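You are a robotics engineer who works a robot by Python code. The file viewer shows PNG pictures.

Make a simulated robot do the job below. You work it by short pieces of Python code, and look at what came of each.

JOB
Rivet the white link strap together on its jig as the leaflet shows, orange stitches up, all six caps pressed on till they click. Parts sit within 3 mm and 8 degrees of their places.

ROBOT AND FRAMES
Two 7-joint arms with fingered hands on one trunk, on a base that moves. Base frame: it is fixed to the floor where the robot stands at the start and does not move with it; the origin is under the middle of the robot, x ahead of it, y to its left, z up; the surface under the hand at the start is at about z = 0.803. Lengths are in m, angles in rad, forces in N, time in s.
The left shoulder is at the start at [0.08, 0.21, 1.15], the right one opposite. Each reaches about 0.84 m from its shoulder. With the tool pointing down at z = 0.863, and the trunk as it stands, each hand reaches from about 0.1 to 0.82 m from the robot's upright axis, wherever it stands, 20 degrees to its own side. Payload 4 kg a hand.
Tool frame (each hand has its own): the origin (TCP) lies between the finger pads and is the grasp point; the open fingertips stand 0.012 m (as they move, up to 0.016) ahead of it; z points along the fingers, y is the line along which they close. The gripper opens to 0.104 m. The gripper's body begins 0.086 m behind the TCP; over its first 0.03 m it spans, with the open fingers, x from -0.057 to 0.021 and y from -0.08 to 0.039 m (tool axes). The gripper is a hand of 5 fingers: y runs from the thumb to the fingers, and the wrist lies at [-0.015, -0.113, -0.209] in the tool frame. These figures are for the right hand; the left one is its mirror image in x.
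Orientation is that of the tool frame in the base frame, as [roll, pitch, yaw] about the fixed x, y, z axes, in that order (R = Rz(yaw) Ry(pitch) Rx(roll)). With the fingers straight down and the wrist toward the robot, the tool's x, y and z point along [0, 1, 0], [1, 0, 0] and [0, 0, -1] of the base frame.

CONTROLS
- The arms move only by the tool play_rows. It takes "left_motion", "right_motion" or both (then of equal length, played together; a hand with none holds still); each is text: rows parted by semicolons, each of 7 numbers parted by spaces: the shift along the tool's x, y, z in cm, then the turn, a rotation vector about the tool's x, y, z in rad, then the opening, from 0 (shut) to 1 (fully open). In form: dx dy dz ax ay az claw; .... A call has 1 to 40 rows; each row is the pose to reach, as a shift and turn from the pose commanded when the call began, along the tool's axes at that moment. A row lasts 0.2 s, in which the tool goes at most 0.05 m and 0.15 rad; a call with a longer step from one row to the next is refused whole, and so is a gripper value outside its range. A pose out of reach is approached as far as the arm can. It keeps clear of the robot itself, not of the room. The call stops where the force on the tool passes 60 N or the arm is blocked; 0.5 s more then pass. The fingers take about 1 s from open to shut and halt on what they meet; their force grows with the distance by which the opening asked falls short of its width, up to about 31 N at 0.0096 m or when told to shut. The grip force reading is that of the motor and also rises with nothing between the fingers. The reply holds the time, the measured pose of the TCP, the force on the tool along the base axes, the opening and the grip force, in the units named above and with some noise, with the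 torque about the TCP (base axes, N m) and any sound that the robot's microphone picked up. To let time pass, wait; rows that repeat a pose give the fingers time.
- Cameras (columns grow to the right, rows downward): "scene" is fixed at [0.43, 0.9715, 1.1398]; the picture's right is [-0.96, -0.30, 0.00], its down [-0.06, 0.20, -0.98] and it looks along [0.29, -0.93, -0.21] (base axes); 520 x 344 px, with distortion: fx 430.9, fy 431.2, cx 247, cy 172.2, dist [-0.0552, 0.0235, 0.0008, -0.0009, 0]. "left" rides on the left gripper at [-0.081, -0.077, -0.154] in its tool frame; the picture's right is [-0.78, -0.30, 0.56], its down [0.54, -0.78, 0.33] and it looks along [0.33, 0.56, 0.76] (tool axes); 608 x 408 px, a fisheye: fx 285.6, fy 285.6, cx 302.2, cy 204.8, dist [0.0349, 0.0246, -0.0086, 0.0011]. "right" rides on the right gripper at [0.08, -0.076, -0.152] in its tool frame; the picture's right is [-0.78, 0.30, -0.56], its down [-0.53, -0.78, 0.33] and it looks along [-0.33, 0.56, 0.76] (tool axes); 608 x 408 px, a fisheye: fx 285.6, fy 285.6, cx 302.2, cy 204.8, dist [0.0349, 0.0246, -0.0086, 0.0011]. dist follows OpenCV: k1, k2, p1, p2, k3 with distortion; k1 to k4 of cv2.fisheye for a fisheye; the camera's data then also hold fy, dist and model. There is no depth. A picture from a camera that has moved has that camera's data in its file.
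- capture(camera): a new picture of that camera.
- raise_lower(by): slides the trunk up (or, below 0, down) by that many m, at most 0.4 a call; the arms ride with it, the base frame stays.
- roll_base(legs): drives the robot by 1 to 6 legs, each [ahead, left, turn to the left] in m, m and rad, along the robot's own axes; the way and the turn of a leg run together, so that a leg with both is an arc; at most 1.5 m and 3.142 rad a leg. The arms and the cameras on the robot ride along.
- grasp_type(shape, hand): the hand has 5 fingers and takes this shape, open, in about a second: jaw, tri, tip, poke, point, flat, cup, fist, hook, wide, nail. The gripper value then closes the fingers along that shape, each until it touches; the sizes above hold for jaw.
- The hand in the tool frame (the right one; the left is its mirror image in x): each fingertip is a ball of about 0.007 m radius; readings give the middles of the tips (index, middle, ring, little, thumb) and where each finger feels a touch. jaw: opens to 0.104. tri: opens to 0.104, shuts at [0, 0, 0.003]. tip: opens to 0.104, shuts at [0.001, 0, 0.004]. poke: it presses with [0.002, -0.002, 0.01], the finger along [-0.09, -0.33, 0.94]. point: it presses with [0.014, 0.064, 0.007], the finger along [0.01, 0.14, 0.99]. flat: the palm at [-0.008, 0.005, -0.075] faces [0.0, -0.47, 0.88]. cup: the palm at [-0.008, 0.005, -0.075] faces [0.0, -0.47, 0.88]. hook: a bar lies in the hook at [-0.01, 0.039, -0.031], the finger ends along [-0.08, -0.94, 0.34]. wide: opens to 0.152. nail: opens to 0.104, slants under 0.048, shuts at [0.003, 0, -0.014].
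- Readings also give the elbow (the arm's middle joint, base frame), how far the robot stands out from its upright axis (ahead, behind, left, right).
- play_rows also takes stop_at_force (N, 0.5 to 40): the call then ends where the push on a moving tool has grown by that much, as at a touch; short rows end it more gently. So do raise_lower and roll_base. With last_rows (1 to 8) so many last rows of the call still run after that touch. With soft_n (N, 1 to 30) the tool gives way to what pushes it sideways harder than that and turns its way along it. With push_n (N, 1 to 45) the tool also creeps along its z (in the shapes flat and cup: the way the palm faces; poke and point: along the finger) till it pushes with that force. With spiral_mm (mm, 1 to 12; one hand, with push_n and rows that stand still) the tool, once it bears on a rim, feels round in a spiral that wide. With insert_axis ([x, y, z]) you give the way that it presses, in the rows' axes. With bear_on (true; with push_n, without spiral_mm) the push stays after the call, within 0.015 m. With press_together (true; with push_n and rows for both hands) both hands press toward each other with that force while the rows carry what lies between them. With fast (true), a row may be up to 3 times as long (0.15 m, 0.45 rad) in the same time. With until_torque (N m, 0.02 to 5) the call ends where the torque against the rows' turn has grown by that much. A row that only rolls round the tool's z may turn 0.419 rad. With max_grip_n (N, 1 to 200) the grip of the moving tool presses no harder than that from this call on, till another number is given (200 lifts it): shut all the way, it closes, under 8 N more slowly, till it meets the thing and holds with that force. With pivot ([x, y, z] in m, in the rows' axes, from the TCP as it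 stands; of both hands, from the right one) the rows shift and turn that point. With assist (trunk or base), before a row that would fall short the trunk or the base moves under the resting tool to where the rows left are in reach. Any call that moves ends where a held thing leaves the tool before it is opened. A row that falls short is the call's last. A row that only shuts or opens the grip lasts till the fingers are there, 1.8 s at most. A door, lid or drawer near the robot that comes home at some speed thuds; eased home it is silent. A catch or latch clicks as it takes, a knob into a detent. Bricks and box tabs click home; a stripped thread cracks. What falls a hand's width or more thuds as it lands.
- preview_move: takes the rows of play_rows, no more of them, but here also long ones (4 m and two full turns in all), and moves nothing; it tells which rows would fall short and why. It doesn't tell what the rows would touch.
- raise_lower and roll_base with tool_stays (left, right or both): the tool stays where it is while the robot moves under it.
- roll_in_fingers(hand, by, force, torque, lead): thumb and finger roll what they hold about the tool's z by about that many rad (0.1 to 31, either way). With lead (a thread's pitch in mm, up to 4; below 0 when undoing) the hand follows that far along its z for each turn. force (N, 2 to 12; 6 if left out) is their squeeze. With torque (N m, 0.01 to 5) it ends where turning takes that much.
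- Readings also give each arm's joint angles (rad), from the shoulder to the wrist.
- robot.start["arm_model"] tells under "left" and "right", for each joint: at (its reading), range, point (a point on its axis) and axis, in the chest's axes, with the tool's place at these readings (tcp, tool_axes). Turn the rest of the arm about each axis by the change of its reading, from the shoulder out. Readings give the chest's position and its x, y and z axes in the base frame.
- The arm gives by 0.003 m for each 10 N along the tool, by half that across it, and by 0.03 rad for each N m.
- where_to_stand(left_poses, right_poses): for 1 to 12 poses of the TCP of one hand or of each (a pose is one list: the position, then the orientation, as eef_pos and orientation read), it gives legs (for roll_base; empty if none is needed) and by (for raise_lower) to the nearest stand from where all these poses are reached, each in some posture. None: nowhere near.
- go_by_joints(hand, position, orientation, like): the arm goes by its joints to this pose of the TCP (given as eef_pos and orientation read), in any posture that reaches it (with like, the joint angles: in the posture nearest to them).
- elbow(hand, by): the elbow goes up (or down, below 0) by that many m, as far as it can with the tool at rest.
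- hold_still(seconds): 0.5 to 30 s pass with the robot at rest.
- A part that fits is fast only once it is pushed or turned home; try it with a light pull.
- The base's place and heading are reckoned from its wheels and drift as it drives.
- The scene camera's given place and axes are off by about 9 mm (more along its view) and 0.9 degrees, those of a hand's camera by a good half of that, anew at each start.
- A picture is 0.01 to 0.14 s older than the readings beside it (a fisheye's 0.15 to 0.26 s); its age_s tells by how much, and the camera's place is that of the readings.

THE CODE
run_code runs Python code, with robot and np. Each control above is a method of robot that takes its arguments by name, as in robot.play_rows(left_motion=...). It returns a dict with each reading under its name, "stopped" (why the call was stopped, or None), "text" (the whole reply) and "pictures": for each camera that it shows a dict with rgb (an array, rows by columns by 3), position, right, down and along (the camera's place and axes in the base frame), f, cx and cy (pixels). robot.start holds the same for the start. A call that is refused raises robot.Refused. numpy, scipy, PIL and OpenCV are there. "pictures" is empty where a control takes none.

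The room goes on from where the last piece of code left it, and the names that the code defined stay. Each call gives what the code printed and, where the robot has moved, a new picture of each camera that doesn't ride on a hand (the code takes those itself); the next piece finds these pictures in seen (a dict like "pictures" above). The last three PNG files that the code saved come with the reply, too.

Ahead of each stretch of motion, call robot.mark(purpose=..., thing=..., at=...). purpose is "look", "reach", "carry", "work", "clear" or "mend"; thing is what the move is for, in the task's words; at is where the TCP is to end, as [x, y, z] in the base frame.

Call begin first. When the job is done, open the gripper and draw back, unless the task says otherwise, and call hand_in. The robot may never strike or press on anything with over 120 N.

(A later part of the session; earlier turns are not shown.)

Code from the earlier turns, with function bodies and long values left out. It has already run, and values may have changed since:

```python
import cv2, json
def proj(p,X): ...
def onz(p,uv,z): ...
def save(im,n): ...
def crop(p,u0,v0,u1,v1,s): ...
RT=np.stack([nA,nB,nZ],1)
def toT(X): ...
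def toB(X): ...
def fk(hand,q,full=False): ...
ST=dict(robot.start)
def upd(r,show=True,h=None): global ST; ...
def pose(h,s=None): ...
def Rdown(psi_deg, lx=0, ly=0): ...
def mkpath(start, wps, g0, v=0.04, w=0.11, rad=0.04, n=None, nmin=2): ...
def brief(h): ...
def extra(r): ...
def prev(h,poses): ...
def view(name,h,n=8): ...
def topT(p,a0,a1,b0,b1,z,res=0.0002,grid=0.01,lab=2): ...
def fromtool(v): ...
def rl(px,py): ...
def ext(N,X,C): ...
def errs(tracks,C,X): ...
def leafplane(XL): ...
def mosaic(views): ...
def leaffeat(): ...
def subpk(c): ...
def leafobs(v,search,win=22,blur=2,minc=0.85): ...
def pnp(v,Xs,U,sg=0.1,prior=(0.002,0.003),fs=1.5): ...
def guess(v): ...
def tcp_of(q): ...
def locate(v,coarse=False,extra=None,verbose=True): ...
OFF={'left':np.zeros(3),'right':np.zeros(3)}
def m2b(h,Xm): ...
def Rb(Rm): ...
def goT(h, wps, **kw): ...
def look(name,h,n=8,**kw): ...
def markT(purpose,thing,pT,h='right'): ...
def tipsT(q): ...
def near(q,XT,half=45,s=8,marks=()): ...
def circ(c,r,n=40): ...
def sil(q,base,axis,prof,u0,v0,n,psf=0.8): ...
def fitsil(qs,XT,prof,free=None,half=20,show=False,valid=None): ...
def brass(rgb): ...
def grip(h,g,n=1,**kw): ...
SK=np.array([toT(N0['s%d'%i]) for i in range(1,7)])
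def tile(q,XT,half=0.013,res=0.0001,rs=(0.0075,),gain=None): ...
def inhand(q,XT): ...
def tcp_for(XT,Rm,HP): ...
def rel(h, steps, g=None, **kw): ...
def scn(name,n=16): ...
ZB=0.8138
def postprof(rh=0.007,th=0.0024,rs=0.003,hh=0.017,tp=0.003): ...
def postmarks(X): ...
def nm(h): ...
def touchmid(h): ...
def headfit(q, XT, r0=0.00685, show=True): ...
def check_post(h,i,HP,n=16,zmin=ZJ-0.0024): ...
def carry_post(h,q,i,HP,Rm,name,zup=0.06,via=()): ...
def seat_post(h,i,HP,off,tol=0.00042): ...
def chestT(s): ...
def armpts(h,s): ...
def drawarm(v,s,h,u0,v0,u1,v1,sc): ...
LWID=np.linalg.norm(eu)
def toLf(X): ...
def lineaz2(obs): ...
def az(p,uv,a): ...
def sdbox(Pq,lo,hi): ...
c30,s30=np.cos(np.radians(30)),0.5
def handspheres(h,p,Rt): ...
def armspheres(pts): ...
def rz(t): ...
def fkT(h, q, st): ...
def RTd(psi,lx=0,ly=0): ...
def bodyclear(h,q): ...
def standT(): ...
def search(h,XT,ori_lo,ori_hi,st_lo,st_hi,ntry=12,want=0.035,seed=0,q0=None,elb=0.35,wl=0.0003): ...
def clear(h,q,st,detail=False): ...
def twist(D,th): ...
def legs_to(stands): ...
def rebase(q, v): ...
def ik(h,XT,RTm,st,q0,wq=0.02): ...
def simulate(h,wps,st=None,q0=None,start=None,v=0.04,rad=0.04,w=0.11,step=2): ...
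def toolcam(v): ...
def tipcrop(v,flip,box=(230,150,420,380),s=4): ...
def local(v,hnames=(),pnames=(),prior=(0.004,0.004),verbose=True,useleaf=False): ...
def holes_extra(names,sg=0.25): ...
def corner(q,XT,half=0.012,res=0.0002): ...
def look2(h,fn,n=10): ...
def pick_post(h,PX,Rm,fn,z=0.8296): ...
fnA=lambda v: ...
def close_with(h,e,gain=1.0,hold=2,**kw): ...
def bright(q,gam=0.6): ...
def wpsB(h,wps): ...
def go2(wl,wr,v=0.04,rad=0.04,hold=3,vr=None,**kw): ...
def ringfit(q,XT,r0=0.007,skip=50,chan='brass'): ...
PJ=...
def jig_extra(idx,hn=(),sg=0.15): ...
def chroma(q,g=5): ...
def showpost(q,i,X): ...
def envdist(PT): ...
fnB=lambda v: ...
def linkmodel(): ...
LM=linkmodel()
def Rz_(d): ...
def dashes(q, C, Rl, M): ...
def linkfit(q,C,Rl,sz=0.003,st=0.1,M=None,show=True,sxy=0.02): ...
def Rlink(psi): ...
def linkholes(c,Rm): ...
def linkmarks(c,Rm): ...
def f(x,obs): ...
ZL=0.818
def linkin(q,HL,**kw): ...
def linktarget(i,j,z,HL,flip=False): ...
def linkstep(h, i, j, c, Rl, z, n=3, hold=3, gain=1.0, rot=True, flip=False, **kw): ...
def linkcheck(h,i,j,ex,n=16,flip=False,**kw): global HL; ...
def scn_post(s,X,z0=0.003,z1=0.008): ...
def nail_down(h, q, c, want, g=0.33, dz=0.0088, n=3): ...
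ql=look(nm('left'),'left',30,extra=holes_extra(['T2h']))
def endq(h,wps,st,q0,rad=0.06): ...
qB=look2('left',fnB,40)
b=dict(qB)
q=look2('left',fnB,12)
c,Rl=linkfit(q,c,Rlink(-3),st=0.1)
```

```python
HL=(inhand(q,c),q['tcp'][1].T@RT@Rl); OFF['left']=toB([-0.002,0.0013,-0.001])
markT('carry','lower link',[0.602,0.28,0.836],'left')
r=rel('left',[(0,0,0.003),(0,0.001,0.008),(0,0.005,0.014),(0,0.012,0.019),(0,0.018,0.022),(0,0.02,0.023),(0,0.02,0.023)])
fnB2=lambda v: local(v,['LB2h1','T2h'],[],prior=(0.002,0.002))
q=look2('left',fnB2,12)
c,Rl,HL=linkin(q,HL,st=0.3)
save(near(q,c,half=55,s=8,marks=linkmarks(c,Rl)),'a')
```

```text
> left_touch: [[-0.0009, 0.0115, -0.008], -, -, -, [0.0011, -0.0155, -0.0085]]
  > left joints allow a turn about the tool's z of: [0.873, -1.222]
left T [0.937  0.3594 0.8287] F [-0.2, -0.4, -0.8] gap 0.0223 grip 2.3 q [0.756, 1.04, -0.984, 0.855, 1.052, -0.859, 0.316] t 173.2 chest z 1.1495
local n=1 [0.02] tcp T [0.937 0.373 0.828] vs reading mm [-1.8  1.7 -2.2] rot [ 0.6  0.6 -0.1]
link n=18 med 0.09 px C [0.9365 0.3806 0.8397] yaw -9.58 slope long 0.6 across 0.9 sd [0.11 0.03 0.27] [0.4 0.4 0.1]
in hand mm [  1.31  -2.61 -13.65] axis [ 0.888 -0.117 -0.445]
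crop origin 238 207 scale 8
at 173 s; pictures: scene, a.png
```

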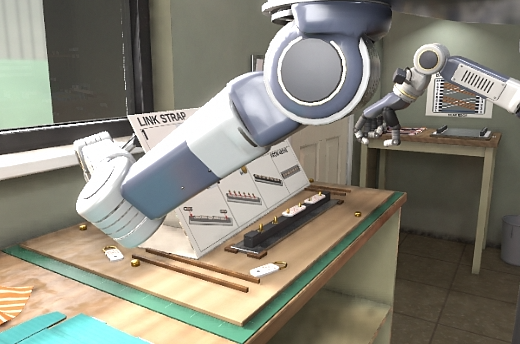

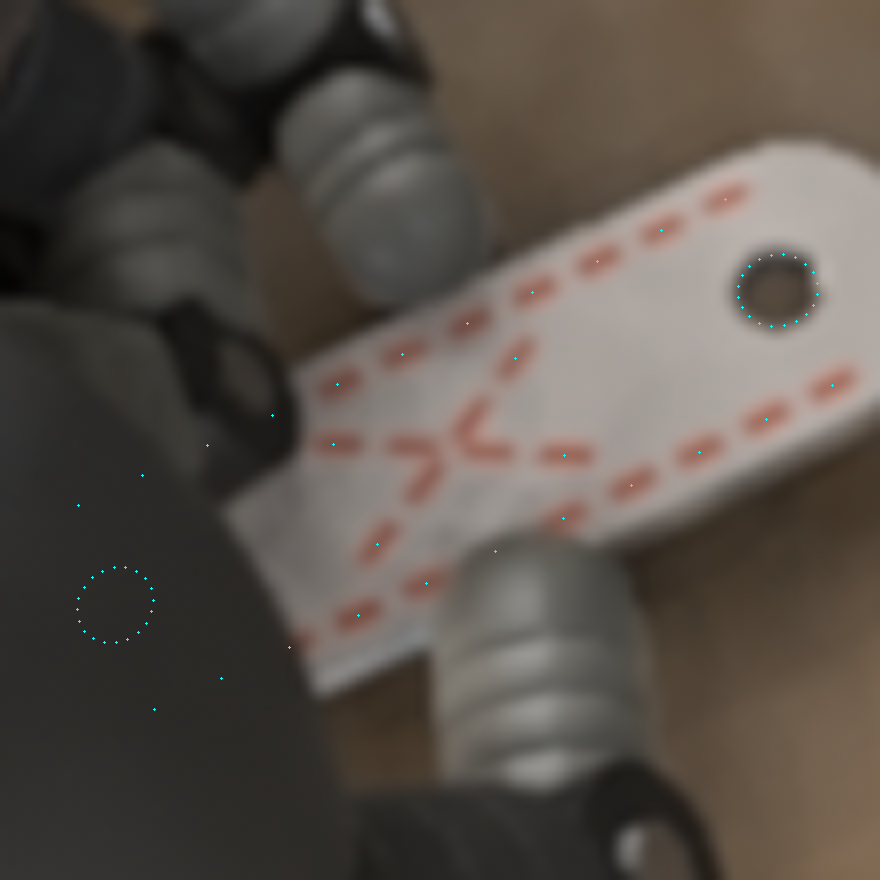

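```python
t,Rm=linktarget(0,1,0.868,HL); print(t,toT(Rm[:,2]),toT(Rm[:,1]))
wl=[([0.92,0.55,0.872],Rdown(-30,0,-22),0),([0.77,0.58,0.90],Rdown(-36,0,-20),0),([0.62,0.50,0.90],Rdown(-28,0,-22),0),(t+[0,0.04,0.018],Rm,0),(t,Rm,0)]
qq=simulate('left',wl,rad=0.08,step=1)
ps=mkpath(pose('left'),wpsB('left',wl+[(t-[0,0,0.024],Rm,0)]),0,rad=0.08)
print(prev('left',ps))
for psi in (-8,-1): x=search('left',np.array([0.6023,0.28,0.835]),[psi,0,-26],[psi,0,-26],list(standT()),list(standT()),ntry=2,q0=qq)
```

```text
[0.60403328 0.2774084  0.85641739] [-0.04854885 -0.44405194 -0.89448251] [ 0.98977925 -0.14034391  0.01645591]
0 [0.937 0.379 0.834] e 0.0000 0.036 arm12-panel (table 0.033) [ 0.78  1.04 -0.98  0.87  1.06 -0.87  0.29]
1 [0.935 0.402 0.839] e 0.0000 0.039 hand14-panel (table 0.038) [ 0.83  1.04 -0.98  0.9   1.1  -0.92  0.21]
2 [0.931 0.441 0.848] e 0.0000 0.034 hand14-panel (table 0.048) [ 0.92  1.04 -0.96  0.93  1.16 -0.99  0.09]
3 [0.927 0.479 0.856] e 0.0000 0.041 hand14-panel (table 0.057) [ 0.99  1.05 -0.94  0.94  1.22 -1.07 -0.04]
4 [0.918 0.513 0.865] e 0.0000 0.061 hand14-panel (table 0.066) [ 1.07  1.05 -0.93  0.97  1.26 -1.14 -0.14]
5 [0.9   0.539 0.873] e 0.0000 0.076 hand7-sill (table 0.074) [ 1.15  1.04 -0.93  1.04  1.29 -1.22 -0.19]
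6 [0.873 0.556 0.88 ] e 0.0000 0.097 hand14-panel (table 0.082) [ 1.25  1.01 -0.95  1.17  1.28 -1.28 -0.19]
7 [0.837 0.566 0.887] e 0.0000 0.094 arm5-table (table 0.090) [ 1.35  0.95 -0.97  1.34  1.27 -1.35 -0.17]
8 [0.799 0.569 0.893] e 0.0000 0.081 arm5-table (table 0.081) [ 1.45  0.9  -0.99  1.5   1.26 -1.41 -0.14]
9 [0.763 0.566 0.897] e 0.0000 0.068 arm5-table (table 0.068) [ 1.53  0.84 -1.03  1.66  1.24 -1.46 -0.09]
10 [0.727 0.555 0.9  ] e 0.0000 0.051 arm5-table (table 0.051) [ 1.62  0.75 -1.07  1.83  1.18 -1.49  0.  ]
11 [0.691 0.538 0.9  ] e 0.0000 0.035 arm5-table (table 0.035) [ 1.69  0.66 -1.13  1.98  1.11 -1.53  0.09]
12 [0.66  0.517 0.899] e 0.0000 0.025 arm5-table (table 0.025) [ 1.75  0.56 -1.2   2.12  1.01 -1.56  0.18]
13 [0.637 0.491 0.897] e 0.0000 0.020 arm5-table (table 0.020) [ 1.77  0.47 -1.3   2.22  0.88 -1.57  0.27]
14 [0.621 0.459 0.894] e 0.0000 0.019 arm5-table (table 0.019) [ 1.77  0.36 -1.43  2.3   0.68 -1.56  0.38]
15 [0.613 0.423 0.889] e 0.0000 0.018 arm5-table (table 0.018) [ 1.7   0.26 -1.54  2.31  0.45 -1.54  0.52]
16 [0.61  0.384 0.884] e 0.0000 0.010 arm5-table (table 0.010) [ 1.48  0.21 -1.53  2.28  0.23 -1.5   0.71]
17 [0.606 0.345 0.878] e 0.0000 -0.007 arm5-table (table -0.007) [ 1.16  0.27 -1.44  2.21  0.06 -1.48  0.97]
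18 [0.604 0.307 0.869] e 0.0000 -0.007 arm5-table (table -0.007) [ 0.89  0.35 -1.36  2.11 -0.03 -1.48  1.2 ]
19 [0.604 0.285 0.86 ] e 0.0000 -0.003 arm5-table (table -0.003) [ 0.77  0.39 -1.32  2.04 -0.04 -1.46  1.28]
20 [0.604 0.277 0.856] e 0.0000 -0.001 arm5-table (table -0.001) [ 0.73  0.4  -1.31  2.01 -0.05 -1.45  1.31]
every row is in reach
left fingertips at the last pose, as now bent (base frame): [[0.665, 0.113, 0.846], [0.656, 0.147, 0.876], [0.661, 0.164, 0.875], [0.665, 0.176, 0.875], [0.63, 0.128, 0.846]]
err 0.0005 0.001 clear 0.039 arm5-table (table 0.034) q [ 0.85  0.66 -1.62  1.98  0.08 -1.4   1.6 ] stand [  0.175   0.492 -35.204   1.151] ori [ -8.   0. -26.]
err 0.0006 0.001 clear 0.035 arm5-table (table 0.034) q [ 0.77  0.63 -1.58  1.97 -0.01 -1.51  1.72] stand [  0.175   0.492 -35.204   1.151] ori [ -1.   0. -26.]
at 173 s; pictures: scene
```

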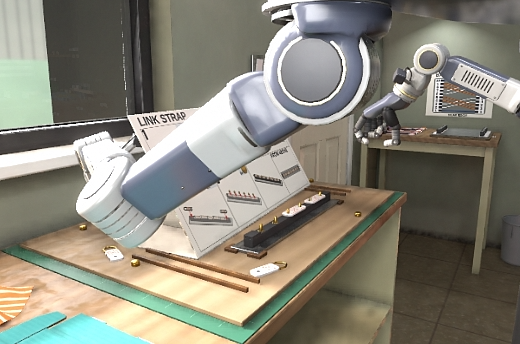

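```python
def ride(qs,st0,st1,n=10,pr=True):
    # clearance while the base follows one constant-twist leg
    D=rz(-st0[2])[:2,:2]@(np.array(st1[:2])-st0[:2]); th=st1[2]-st0[2]; v=twist(D,th); out=[]
    for f in np.linspace(0,1,n+1):
        a=th*f; M=np.array([[np.sinc(a/np.pi),-(1-np.cos(a))/a if abs(a)>1e-9 else 0],[(1-np.cos(a))/a if abs(a)>1e-9 else 0,np.sinc(a/np.pi)]])
        p=st0[:2]+rz(st0[2])[:2,:2]@(M@(np.array(v[:2])*f)); s_=np.r_[p,st0[2]+a,st0[3]]
        cab=sdbox(np.array([[p[0],p[1],0.3]]),[0.446,-0.295,0],[1.2,1.8,0.8])[0]-0.27
        if pr: print(s_[:2].round(3),round(np.degrees(s_[2])),'base %.3f'%cab,*['| %s %s %s'%(h[0],fkT(h,qq,s_)[0].round(2),clear(h,qq,s_,True)) for h,qq in qs.items()])
    return s_
wl=[([0.92,0.55,0.875],Rdown(-30,0,-24),0),([0.79,0.59,0.925],Rdown(-36,0,-24),0),([0.67,0.54,0.935],Rdown(-33,0,-26),0)]
qq=simulate('left',wl,rad=0.08,step=2)
S2=np.array([0.10,0.14,np.radians(-10),standT()[3]])
ride({'left':qq,'right':np.array(ST['right_joint angles'])},standT(),S2,n=6)
q2=simulate('left',[(t+[0,0.02,0.02],Rm,0),(t-[0,0,0.022],Rm,0)],st=S2,q0=qq)
```

```text
0 [0.937 0.378 0.834] e 0.0000 0.036 arm12-panel (table 0.033) [ 0.77  1.04 -0.98  0.87  1.06 -0.87  0.29]
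2 [0.931 0.435 0.848] e 0.0000 0.035 hand14-panel (table 0.047) [ 0.91  1.04 -0.96  0.92  1.17 -0.98  0.1 ]
4 [0.922 0.504 0.865] e 0.0000 0.059 hand14-panel (table 0.064) [ 1.04  1.06 -0.92  0.94  1.28 -1.13 -0.13]
6 [0.89  0.553 0.885] e 0.0000 0.082 hand7-sill (table 0.085) [ 1.19  1.05 -0.91  1.06  1.33 -1.28 -0.22]
8 [0.83  0.576 0.909] e 0.0000 0.100 arm5-table (table 0.100) [ 1.37  0.98 -0.92  1.32  1.34 -1.42 -0.17]
10 [0.764 0.575 0.925] e 0.0000 0.079 arm5-table (table 0.079) [ 1.52  0.89 -0.95  1.61  1.34 -1.52 -0.07]
12 [0.697 0.551 0.933] e 0.0000 0.051 arm5-table (table 0.051) [ 1.65  0.76 -1.    1.91  1.29 -1.59  0.09]
14 [0.67  0.54  0.935] e 0.0000 0.041 arm5-table (table 0.041) [ 1.69  0.7  -1.03  2.02  1.26 -1.61  0.16]
[0.175 0.492] -35 base 0.001 | l [0.67 0.54 0.94] 0.041 arm5-table (table 0.041) | r [ 0.46 -0.    0.98] 0.262 hand8-panel (table 0.188)
[0.152 0.436] -31 base 0.024 | l [0.64 0.52 0.94] 0.054 arm5-table (table 0.054) | r [ 0.47 -0.04  0.98] 0.254 hand8-panel (table 0.188)
[0.133 0.379] -27 base 0.043 | l [0.62 0.5  0.94] 0.079 arm5-table (table 0.079) | r [ 0.49 -0.07  0.98] 0.243 hand8-panel (table 0.188)
[0.118 0.32 ] -23 base 0.058 | l [0.59 0.48 0.94] 0.095 hand8-panel (table 0.109) | r [ 0.5  -0.1   0.98] 0.230 hand8-panel (table 0.188)
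[0.108 0.26 ] -18 base 0.068 | l [0.57 0.45 0.94] 0.113 hand8-panel (table 0.133) | r [ 0.52 -0.13  0.98] 0.216 hand8-panel (table 0.188)
[0.102 0.2  ] -14 base 0.074 | l [0.55 0.42 0.94] 0.133 hand10-panel (table 0.133) | r [ 0.54 -0.16  0.98] 0.199 hand8-panel (table 0.188)
[0.1  0.14] -10 base 0.076 | l [0.53 0.39 0.94] 0.152 hand8-panel (table 0.133) | r [ 0.57 -0.19  0.98] 0.181 hand8-panel (table 0.188)
0 [0.531 0.39  0.932] e 0.0000 0.148 hand8-panel (table 0.131) [ 1.68  0.7  -1.04  2.02  1.25 -1.6   0.16]
2 [0.561 0.353 0.91 ] e 0.0000 0.114 hand8-panel (table 0.108) [ 1.57  0.65 -1.12  1.99  1.11 -1.49  0.21]
4 [0.596 0.307 0.881] e 0.0000 0.072 hand8-panel (table 0.079) [ 1.41  0.61 -1.18  1.92  0.97 -1.35  0.28]
6 [0.604 0.28  0.84 ] e 0.0000 0.046 hand8-panel (table 0.039) [ 1.4   0.51 -1.26  1.86  0.85 -1.25  0.25]
7 [0.604 0.277 0.834] e 0.0000 0.044 hand8-panel (table 0.033) [ 1.4   0.49 -1.28  1.85  0.84 -1.24  0.24]
at 173 s; pictures: none, as the robot has not moved
```

```python
r=goT('left',wl,v=0.032,rad=0.08,hold=2)
print(clear('left',np.array(ST['left_joint angles']),standT(),True))
q=look(nm('left'),'left',12)
c,Rl,HL=linkin(q,HL,st=0.3)
save(near(q,c,half=55,s=8,marks=linkmarks(c,Rl)),'a'); save(q['rgb'],'b')
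print(legs_to([(0.10,0.14,-10)]))
```

```text
> left_mean force: [-0.49, -0.23, 0.08]
  > left_touch: [[-0.0009, 0.0127, -0.0062], -, -, -, [0.0007, -0.0141, -0.0076]]
  > right_mean force: [-0.38, 0.05, -0.05]
  > left joints allow a turn about the tool's z of: [3.142, -2.618]
left T [0.6714 0.5282 0.9342] F [-0.3, 0.4, -0.8] gap 0.0207 grip 3.3 q [1.686, 0.712, -1.028, 2.023, 1.272, -1.607, 0.164] t 177.2 chest z 1.1513
0.045 arm5-table (table 0.045)
loc n=56 med 0.12 px; tcp T [0.6677 0.5373 0.9349] vs reading mm [-3.8  0.  -0.8] rot mrad [-0.7 -3.7  4.6] sd mm 0.15
link n=18 med 0.18 px C [0.67   0.544  0.9452] yaw -26.28 slope long -1.0 across 1.5 sd [0.12 0.07 0.3 ] [0.4 0.4 0.2]
in hand mm [  1.67  -1.69 -12.33] axis [ 0.899 -0.114 -0.423]
crop origin 238 207 scale 8
[[0.069, -0.3558, 0.4399]]
at 177 s; pictures: scene, a.png, b.png
```

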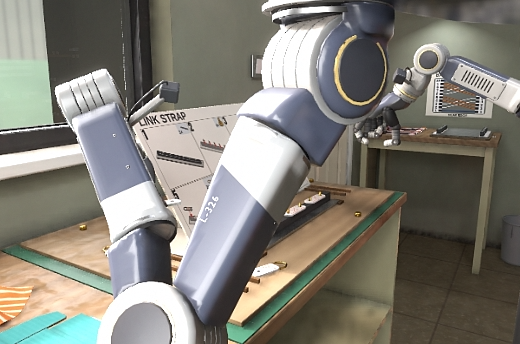

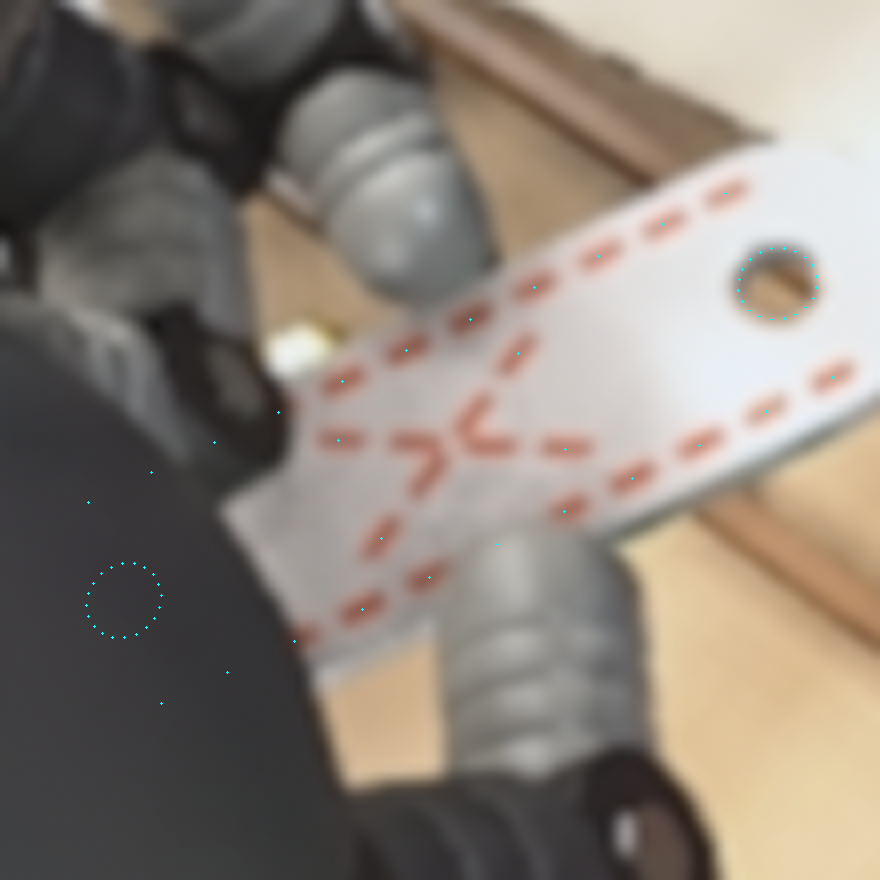

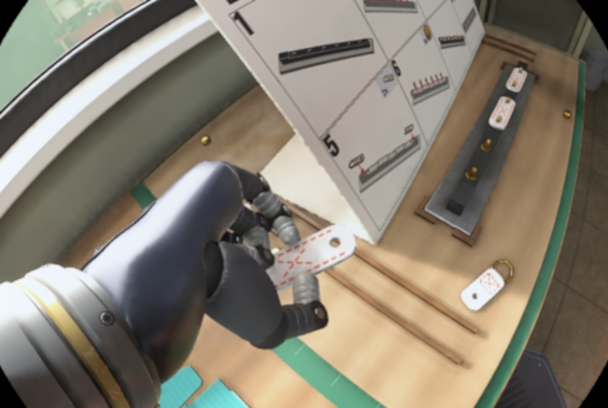

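```python
r=robot.roll_base(legs=legs_to([(0.10,0.14,-10)])); upd(r,False); extra(r); brief('left'); brief('right')
r=robot.hold_still(seconds=0.5); upd(r,False)
v=view(nm('left'),'left',12); q=locate(v,coarse=True); rebase(q,v); q=look(nm('left'),'left',12,extra=jig_extra([0,1]))
c,Rl,HL=linkin(q,HL,st=0.3)
save(near(q,c,half=55,s=8,marks=linkmarks(c,Rl)),'a'); save(q['rgb'],'b')
qr=look(nm('right'),'right',12)
```

```text
> left_touch: [[-0.001, 0.0136, -0.0074], -, -, -, [0.0011, -0.0142, -0.0067]]
left T [0.5301 0.3878 0.9351] F [-0.8, -0.8, -0.3] gap 0.0207 grip 3.2 q [1.688, 0.712, -1.028, 2.023, 1.272, -1.609, 0.164] t 180.0 chest z 1.1509
right T [ 0.5627 -0.1911  0.9766] F [-0.8, -0.4, -0.2] gap 0.04 grip 0.1 q [1.044, 1.279, -1.169, 1.751, 1.215, -1.367, 0.176] t 180.0 chest z 1.1509
loc n=72 med 0.10 px; tcp T [0.5296 0.3872 0.9353] vs reading mm [-2.1 -8.6 -1.1] rot mrad [-0.8 -0.3 -2.3] sd mm 0.20
MB yaw deg 0.47 tilt [-0.0009 -0.0001] t [ 0.0014 -0.0058  0.0015] stand [ 0.0983  0.1337 -0.1746  1.1524]
loc n=74 med 0.10 px; tcp T [0.5296 0.3872 0.9353] vs reading mm [ 0.  -0.  -1.1] rot mrad [-0.8 -0.1  0. ] sd mm 0.20
link n=17 med 0.23 px C [0.529  0.3944 0.9454] yaw -1.45 slope long -1.3 across 1.0 sd [0.15 0.03 0.34] [0.4 0.4 0.2]
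in hand mm [  1.91  -1.52 -12.11] axis [ 0.902 -0.112 -0.417]
crop origin 238 207 scale 8
loc n=46 med 0.06 px; tcp T [ 0.5696 -0.188   0.9772] vs reading mm [ 2.6  3.3 -1. ] rot mrad [-0.7  0.1 -1.4] sd mm 0.42
at 181 s; pictures: scene, a.png, b.png
```

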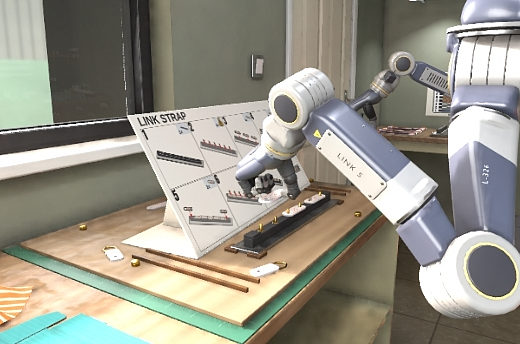

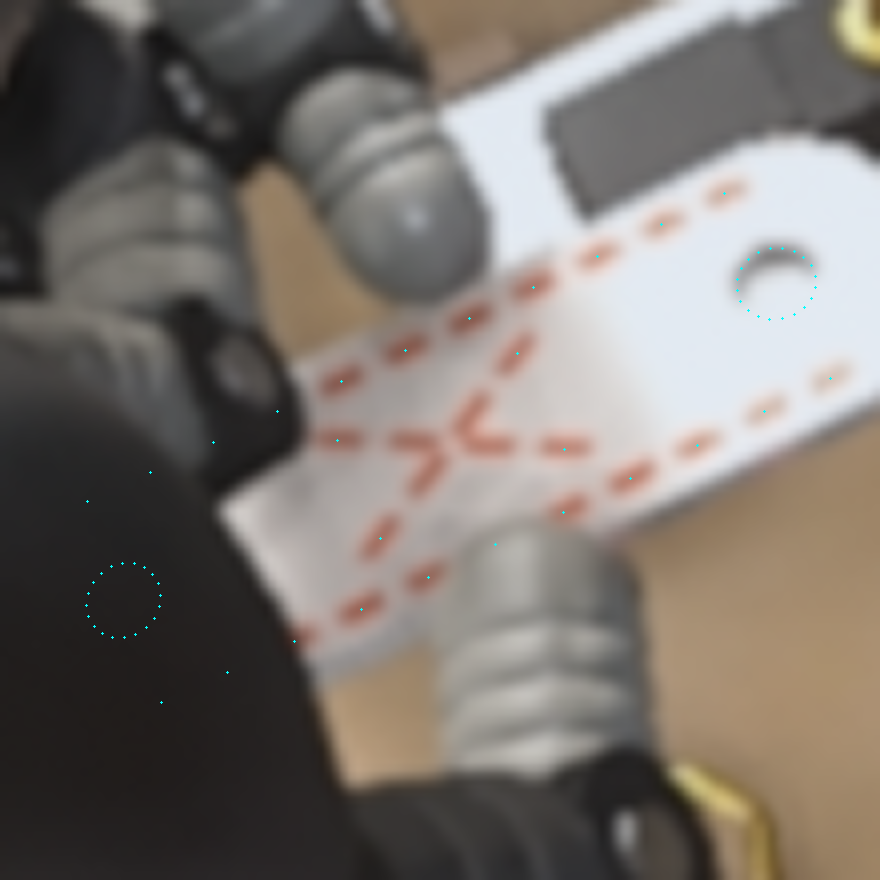

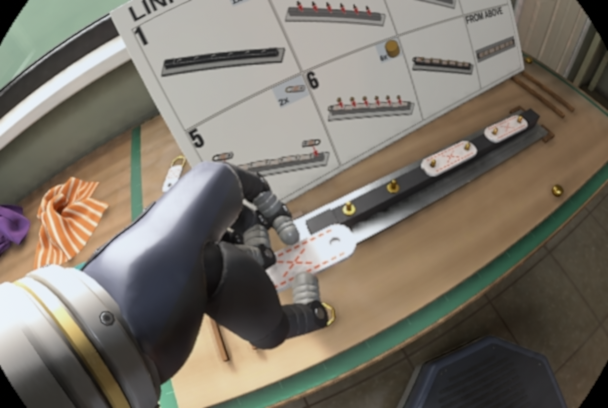

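```python
t,Rm=linktarget(0,1,0.8665,HL); print(t,toT(Rm[:,2]))
wps=[(t+[-0.012,0.02,0.018],Rm,0),(t,Rm,0)]
r=goT('left',wps,v=0.028,hold=3)
def links_extra(pairs,sg=0.2):
    def f(q):
        Xs=[];U=[]
        for cc,Rl_ in pairs:
            P,Uu=dashes(q,cc,Rl_,LM)
            if len(P): Xs.append((cc+P@Rl_.T)@RT.T); U.append(Uu)
        if not Xs: return np.zeros((0,3)),np.zeros((0,2)),np.zeros(0)
        Xs=np.vstack(Xs); return Xs,np.vstack(U),np.full(len(Xs),sg)
    return f
q,c,Rl=linkcheck('left',0,1,None,st=0.2)
s=scn(nm('scene'),16)
save(near(s,c,half=30,s=15,marks=[linkholes(c,Rl)]),'b')
```

```text
[0.60304314 0.27803193 0.85633581] [-0.04098975 -0.41657406 -0.90771766]
  > left_mean force: [-0.05, -0.1, -0.3]
  > left_touch: [[-0.0009, 0.0136, -0.0075], -, -, -, [0.0011, -0.0141, -0.0069]]
  > right_mean force: [0.02, 0.05, 0.16]
  > left joints allow a turn about the tool's z of: [3.316, -2.443]
left T [0.6039 0.2769 0.8565] F [0.8, 0.2, -0.1] gap 0.0208 grip 3.0 q [1.372, 0.557, -1.241, 1.904, 0.848, -1.292, 0.307] t 182.9 chest z 1.1508
loc n=52 med 0.11 px; tcp T [0.6038 0.2781 0.8552] vs reading mm [-0.5  1.5 -2.8] rot mrad [-0.9 -2.9  0.9] sd mm 0.16
link n=17 med 0.17 px C [0.6026 0.2851 0.8662] yaw -1.51 slope long -0.0 across 0.3 sd [0.14 0.03 0.31] [0.4 0.4 0.2]
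in hand mm [  1.62  -1.87 -12.88] axis [ 0.902 -0.11  -0.417]
holes minus posts mm [[0.44, 0.14, 24.59], [0.29, 0.12, 24.91]]
crop origin 233 202 scale 8
crop origin 237 183 scale 15
at 183 s; pictures: scene, a.png, b.png
```

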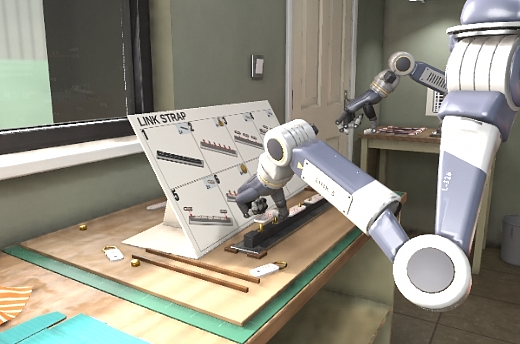

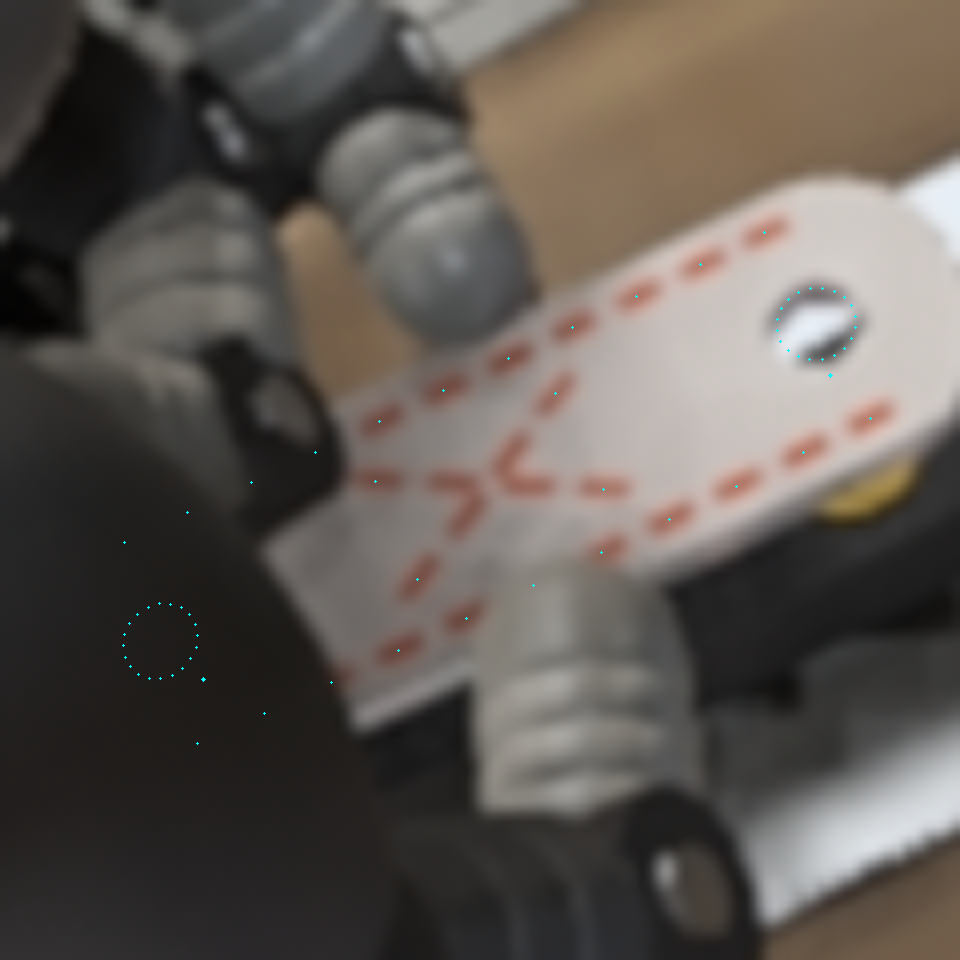

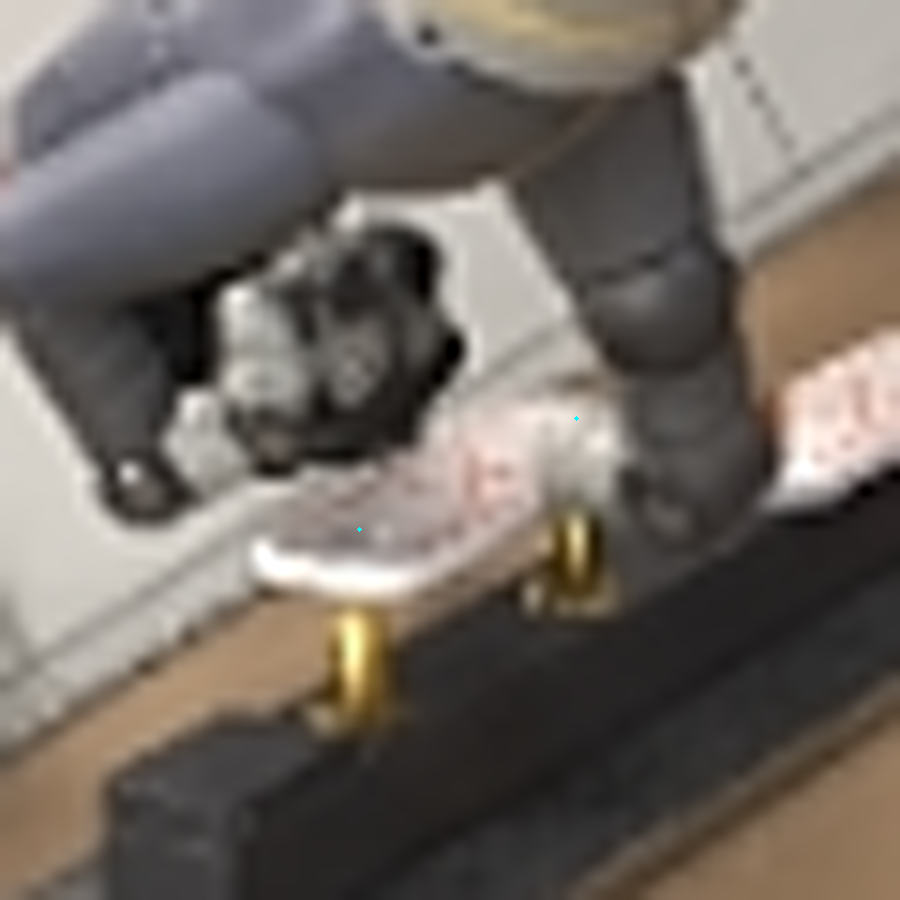

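```python
r=rel('left',[(-0.0002,0,-0.0015),(-0.0003,-0.0001,-0.0045),(-0.0003,-0.0001,-0.0075),(-0.0003,-0.0001,-0.010)]+[(-0.0003,-0.0001,-0.0112)]*3)
q,c,Rl=linkcheck('left',0,1,None,st=0.2)
s=scn(nm('scene'),16)
save(near(s,c,half=30,s=15,marks=[linkholes(c,Rl)]),'b')
```

```text
> left_mean force: [-0.33, 0.54, -0.41]
  > left_touch: [[-0.0008, 0.0127, -0.0086], -, -, -, [0.0013, -0.0143, -0.007]]
  > right_mean force: [-0.2, -0.19, -0.39]
  > left joints allow a turn about the tool's z of: [3.316, -2.443]
left T [0.6018 0.2778 0.8444] F [0.4, -0.1, 0.2] gap 0.0208 grip 3.5 q [1.391, 0.527, -1.26, 1.888, 0.834, -1.272, 0.276] t 184.4 chest z 1.1508
loc n=52 med 0.10 px; tcp T [0.6033 0.2782 0.8451] vs reading mm [ 1.1  0.8 -0.8] rot mrad [-1.5 -5.3 -0.7] sd mm 0.16
link n=17 med 0.14 px C [0.6023 0.2852 0.8559] yaw -1.52 slope long -0.1 across 0.1 sd [0.14 0.03 0.3 ] [0.4 0.4 0.2]
in hand mm [  1.69  -1.78 -12.69] axis [ 0.903 -0.11  -0.416]
holes minus posts mm [[0.07, 0.23, 14.23], [-0.09, 0.21, 14.67]]
crop origin 233 202 scale 8
crop origin 238 188 scale 15
at 184 s; pictures: scene, a.png, b.png
```

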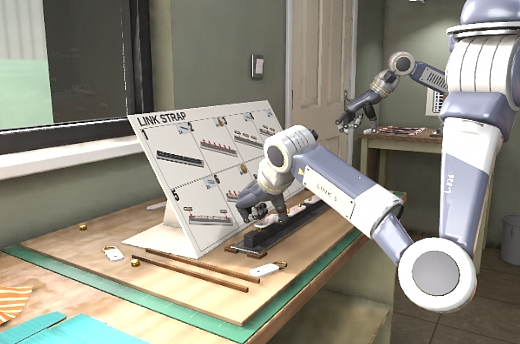

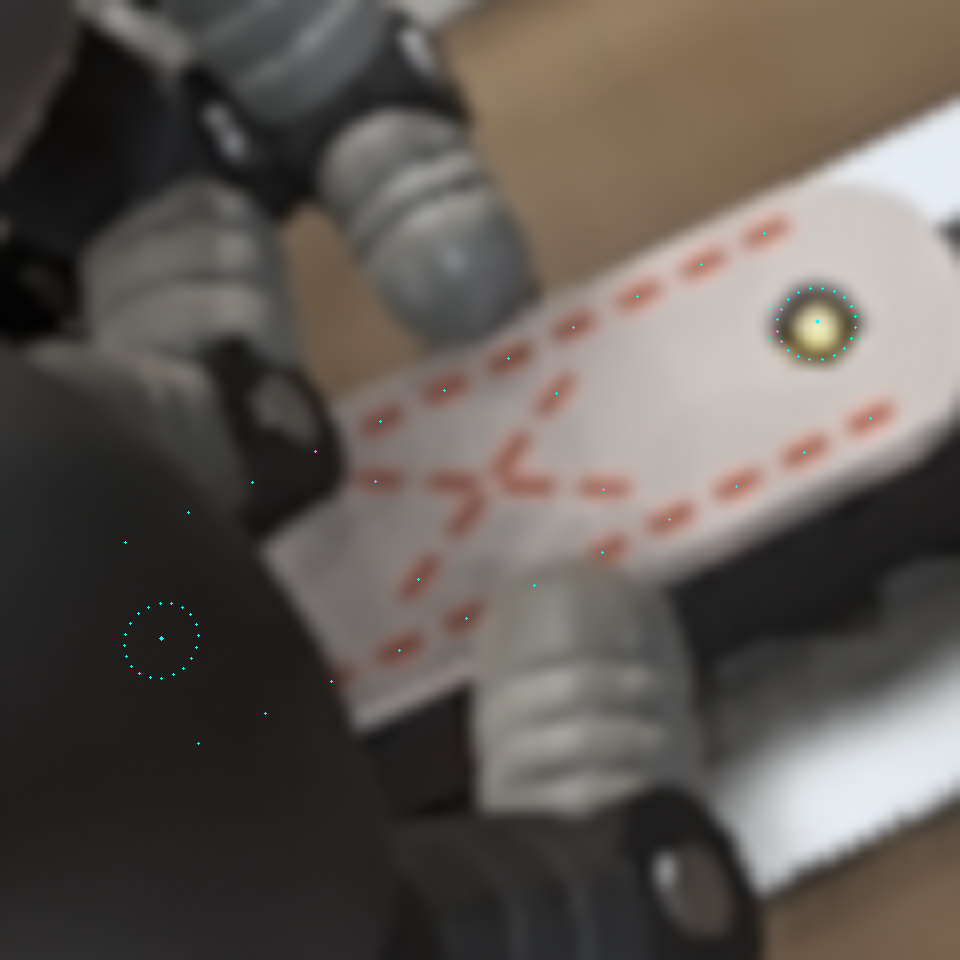

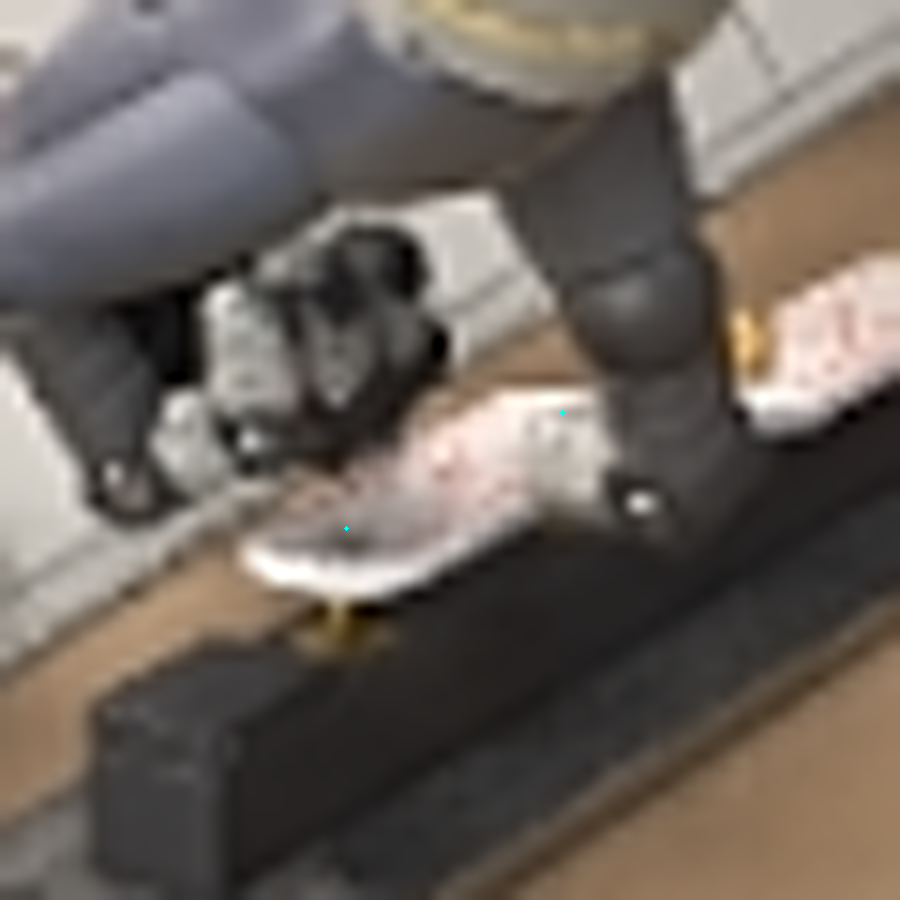

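```python
r=rel('left',[(0,-0.0001,-0.0015),(0,-0.0002,-0.004),(0,-0.0002,-0.006),(0,-0.0002,-0.007),(0,-0.0002,-0.007)])
markT('clear','lower link',[0.59,0.28,0.89],'left')
r=rel('left',[(0,0,0,0.2),(0,0,0,0.38),(0,0,0.0005,0.38),(0,0,0.007,0.38),(-0.001,0,0.018,0.38),(-0.005,0,0.032,0.38),(-0.012,0,0.044,0.38),(-0.015,0,0.05,0.38),(-0.015,0,0.05,0.38)])
q=look(nm('left'),'left',20)
LK={}
for i,j in ((0,1),(2,3),(4,5)):
    cc=(PJ[i]+PJ[j])/2; cc[2]=0.846; rr=linkfit(q,cc,Rlink(-2),st=0.1)
save(topT(q,0.57,0.63,-0.03,0.35,0.846,res=0.0003,grid=0),'a')
s=scn(nm('scene'),16)
save(near(s,SK[2],half=55,s=9),'b')
```

```text
> left_touch: [[-0.001, 0.013, -0.0088], -, -, -, [0.0009, -0.0134, -0.0072]]
  > left joints allow a turn about the tool's z of: [3.142, -2.443]
left T [0.602  0.2764 0.8397] F [0.9, 0.0, -0.5] gap 0.0208 grip 2.6 q [1.407, 0.504, -1.276, 1.88, 0.822, -1.262, 0.255] t 185.5 chest z 1.1508
  > left joints allow a turn about the tool's z of: [3.316, -2.443]
left T [0.5858 0.277  0.8887] F [-0.6, 0.6, 0.9] gap 0.0397 grip 0.1 q [1.37, 0.604, -1.203, 2.0, 0.887, -1.379, 0.384] t 188.3 chest z 1.1511
loc n=55 med 0.09 px; tcp T [0.5874 0.2777 0.8881] vs reading mm [ 1.2  1.2 -2.1] rot mrad [-0.2 -4.  -0. ] sd mm 0.15
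link n=23 med 0.14 px C [0.6015 0.2846 0.8462] yaw -2.56 slope long 0.0 across 0.2 sd [0.17 0.03 0.4 ] [0.5 0.5 0.2]
link n=26 med 0.11 px C [0.5993 0.1655 0.846 ] yaw -2.33 slope long -0.2 across 0.6 sd [0.21 0.25 0.49] [0.3 0.3 0.1]
link n=25 med 0.14 px C [0.5969 0.0458 0.8451] yaw -3.22 slope long -0.3 across 0.2 sd [0.28 0.73 0.7 ] [0.2 0.3 0.1]
crop origin 232 159 scale 9
at 188 s; pictures: scene, a.png, b.png
```

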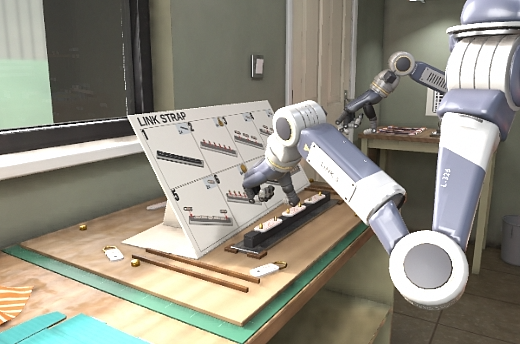

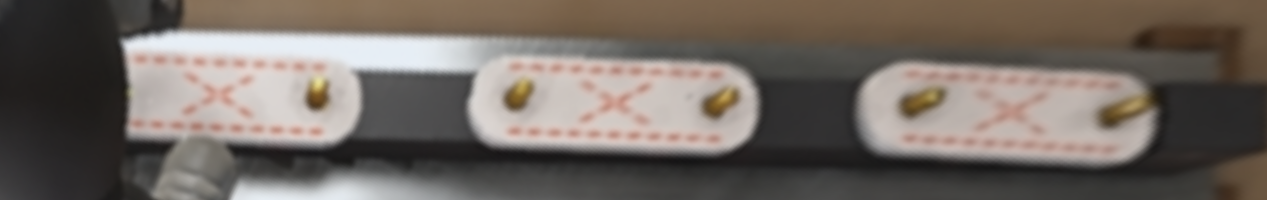

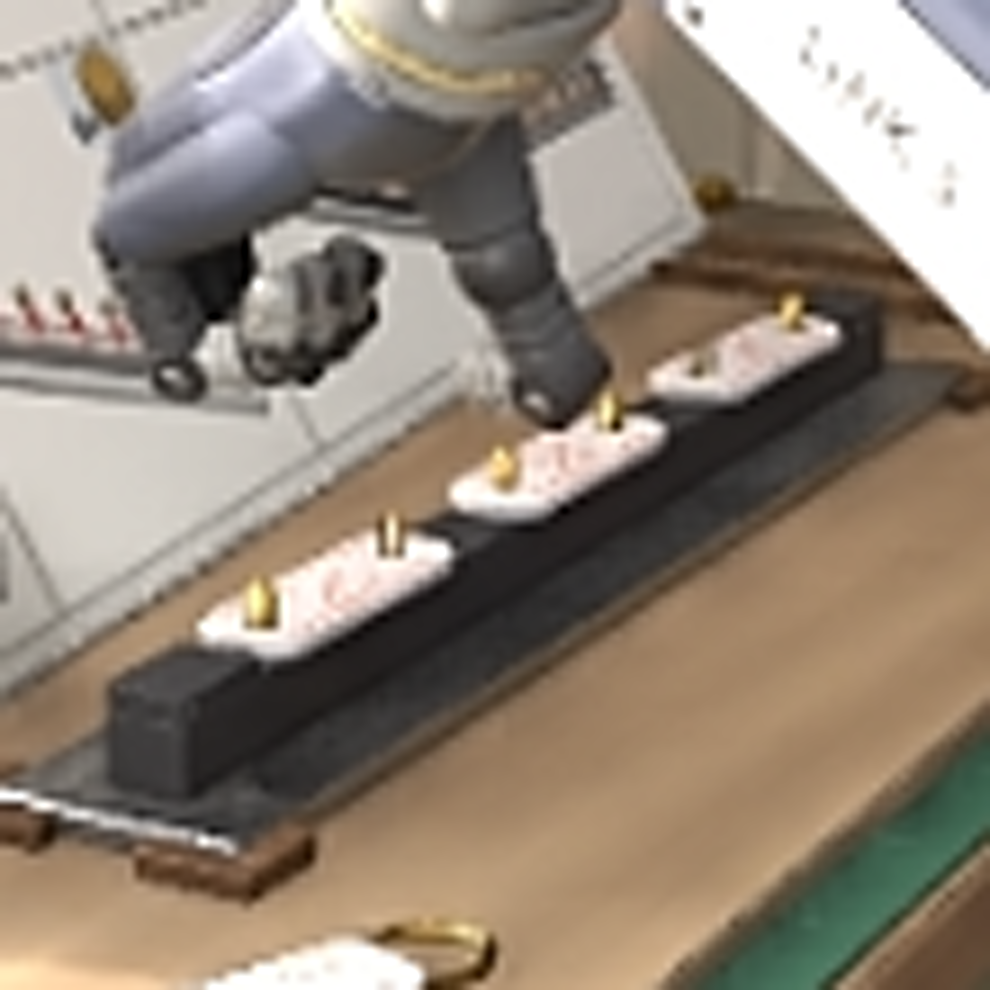

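```python
LK={(0,1):(np.array([0.6015,0.2846,0.846]),Rlink(-2.56)),(2,3):(np.array([0.5993,0.1655,0.846]),Rlink(-2.33)),(4,5):(np.array([0.5969,0.0462,0.846]),Rlink(-3.1))}
p,Rt,pts,axs=fk('right',np.array(ST['right_joint angles']),True); print(pts.round(3), np.linalg.norm(pts[3]-pts[1]),np.linalg.norm(pts[5]-pts[3]),np.linalg.norm(p-pts[5]))
LB2=np.array([0.9676,0.2178,0.808]); LB3=np.array([0.971,-0.194,0.807])
lo=[0.3,-0.9,np.radians(20),0.75]; hi=[0.765,-0.577,np.radians(190),1.45]
for h in ('right','left'):
    for ps in ((-12,0),(-6,14),(168,180)):
        print(h,ps,end=' '); x=search(h,LB2,[ps[0],-1,-30],[ps[1],1,30],lo,hi,ntry=6)
print('from the left side')
x=search('left',LB2,[-30,-1,-45],[0,1,0],[0,0.3,np.radians(-100),0.8],[0.183,1.1,np.radians(30),1.45],ntry=8,elb=0.15)
```

```text
[[ 0.078 -0.21   0.07 ]
 [ 0.078 -0.21   0.   ]
 [ 0.121 -0.285 -0.026]
 [ 0.205 -0.466 -0.093]
 [ 0.265 -0.402 -0.049]
 [ 0.418 -0.299  0.037]
 [ 0.457 -0.282 -0.018]] 0.3006458948488156 0.300650836917771 0.23850612500036827
right (-12, 0) err 0.0005 0.003 clear 0.003 arm12-rib (table 0.015) q [ 0.91  1.41 -1.26  0.49  0.58 -1.58  1.84] stand [  0.74   -0.591 128.514   1.063] ori [-0.  1.  9.]
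right (-6, 14) err 0.0002 0.001 clear 0.017 arm12-rib (table 0.012) q [ 0.97  1.27 -1.34  0.44  0.56 -1.14  1.84] stand [  0.765  -0.645 131.621   1.143] ori [14.  1. 19.]
right (168, 180) err 0.0027 0.013 clear -0.042 arm12-wall (table 0.009) q [ 0.68  1.02  0.7   0.35  0.21 -1.07 -2.24] stand [  0.765  -0.585 120.498   1.232] ori [168.   1. -30.]
left (-12, 0) err 0.0005 0.002 clear -0.029 arm11-panel (table 0.011) q [ 1.16  1.54 -2.1   0.77  2.32 -0.46 -1.24] stand [ 0.654 -0.577 20.355  1.121] ori [ 0.  1. 27.]
left (-6, 14) err 0.0005 0.000 clear -0.035 arm10-panel (table 0.012) q [ 1.16  1.54 -2.1   0.84 -1.26  0.38  2.52] stand [ 0.656 -0.577 20.356  1.126] ori [14. -1. 26.]
left (168, 180) err 0.0023 0.010 clear -0.039 arm12-sill (table 0.005) q [ 0.81  1.22 -2.27  0.37  1.24 -1.14  2.72] stand [ 0.764 -0.577 20.125  1.25 ] ori [168.   1. -29.]
from the left side
err 0.0004 0.000 clear 0.024 arm8-panel (table 0.001) q [ 1.15  1.57 -1.25  0.7   1.57 -0.97  0.48] stand [  0.183   0.59  -69.643   0.914] ori [-24.  -1. -33.]
at 188 s; pictures: none, as the robot has not moved
```

```python
print(LWID,s30,c30)
def fromLf(L):
    # inverse of toLf (it is rigid)
    o=toLf(np.zeros((1,3)))[0]; A=(toLf(np.eye(3))-o); return (np.atleast_2d(L)-o)@np.linalg.inv(A)
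def drawL(q,lines,s=2,gain=1.3):
    im=cv2.resize(np.clip(q['rgbf']*gain,0,255).astype(np.uint8),None,fx=s,fy=s,interpolation=cv2.INTER_CUBIC)
    for A,B in lines:
        P=np.array(A)+np.linspace(0,1,40)[:,None]*(np.array(B)-np.array(A)); d=(P@RT.T-q['position']); ok=d@q['along']/np.linalg.norm(d,axis=1)>0.2
        for u in (proj(q,P[ok]@RT.T)+.5)*s-.5 if ok.any() else []: cv2.circle(im,(int(u[0]),int(u[1])),1,(0,255,255),-1)
    return im
def envlines():
    Ls=[]
    for u in (0.122,LWID-0.122): Ls.append(fromLf([[u,0.1785,0],[u,0.121,0.21]]))
    for u in (0,LWID): Ls.append(fromLf([[u,0,0],[u,0.15,0.26]]))
    Ls.append(fromLf([[0,0.15,0.26],[LWID,0.15,0.26]]))
    for z in (0.948,0.98): Ls.append([[1.037+0.017*(b-0.45),b,z] for b in (-0.1,1.0)])
    Ls.append([[1.062+0.017*(b-0.45),b,0.803] for b in (-0.3,1.0)])
    return Ls
save(drawL(qB,envlines()),'a'); save(drawL(ql,envlines(),gain=1),'b'); save(drawL(s,envlines(),gain=1),'c')
```

```text
0.6369999999999999 0.5 0.8660254037844387
at 188 s; pictures: a.png, b.png, c.png
```

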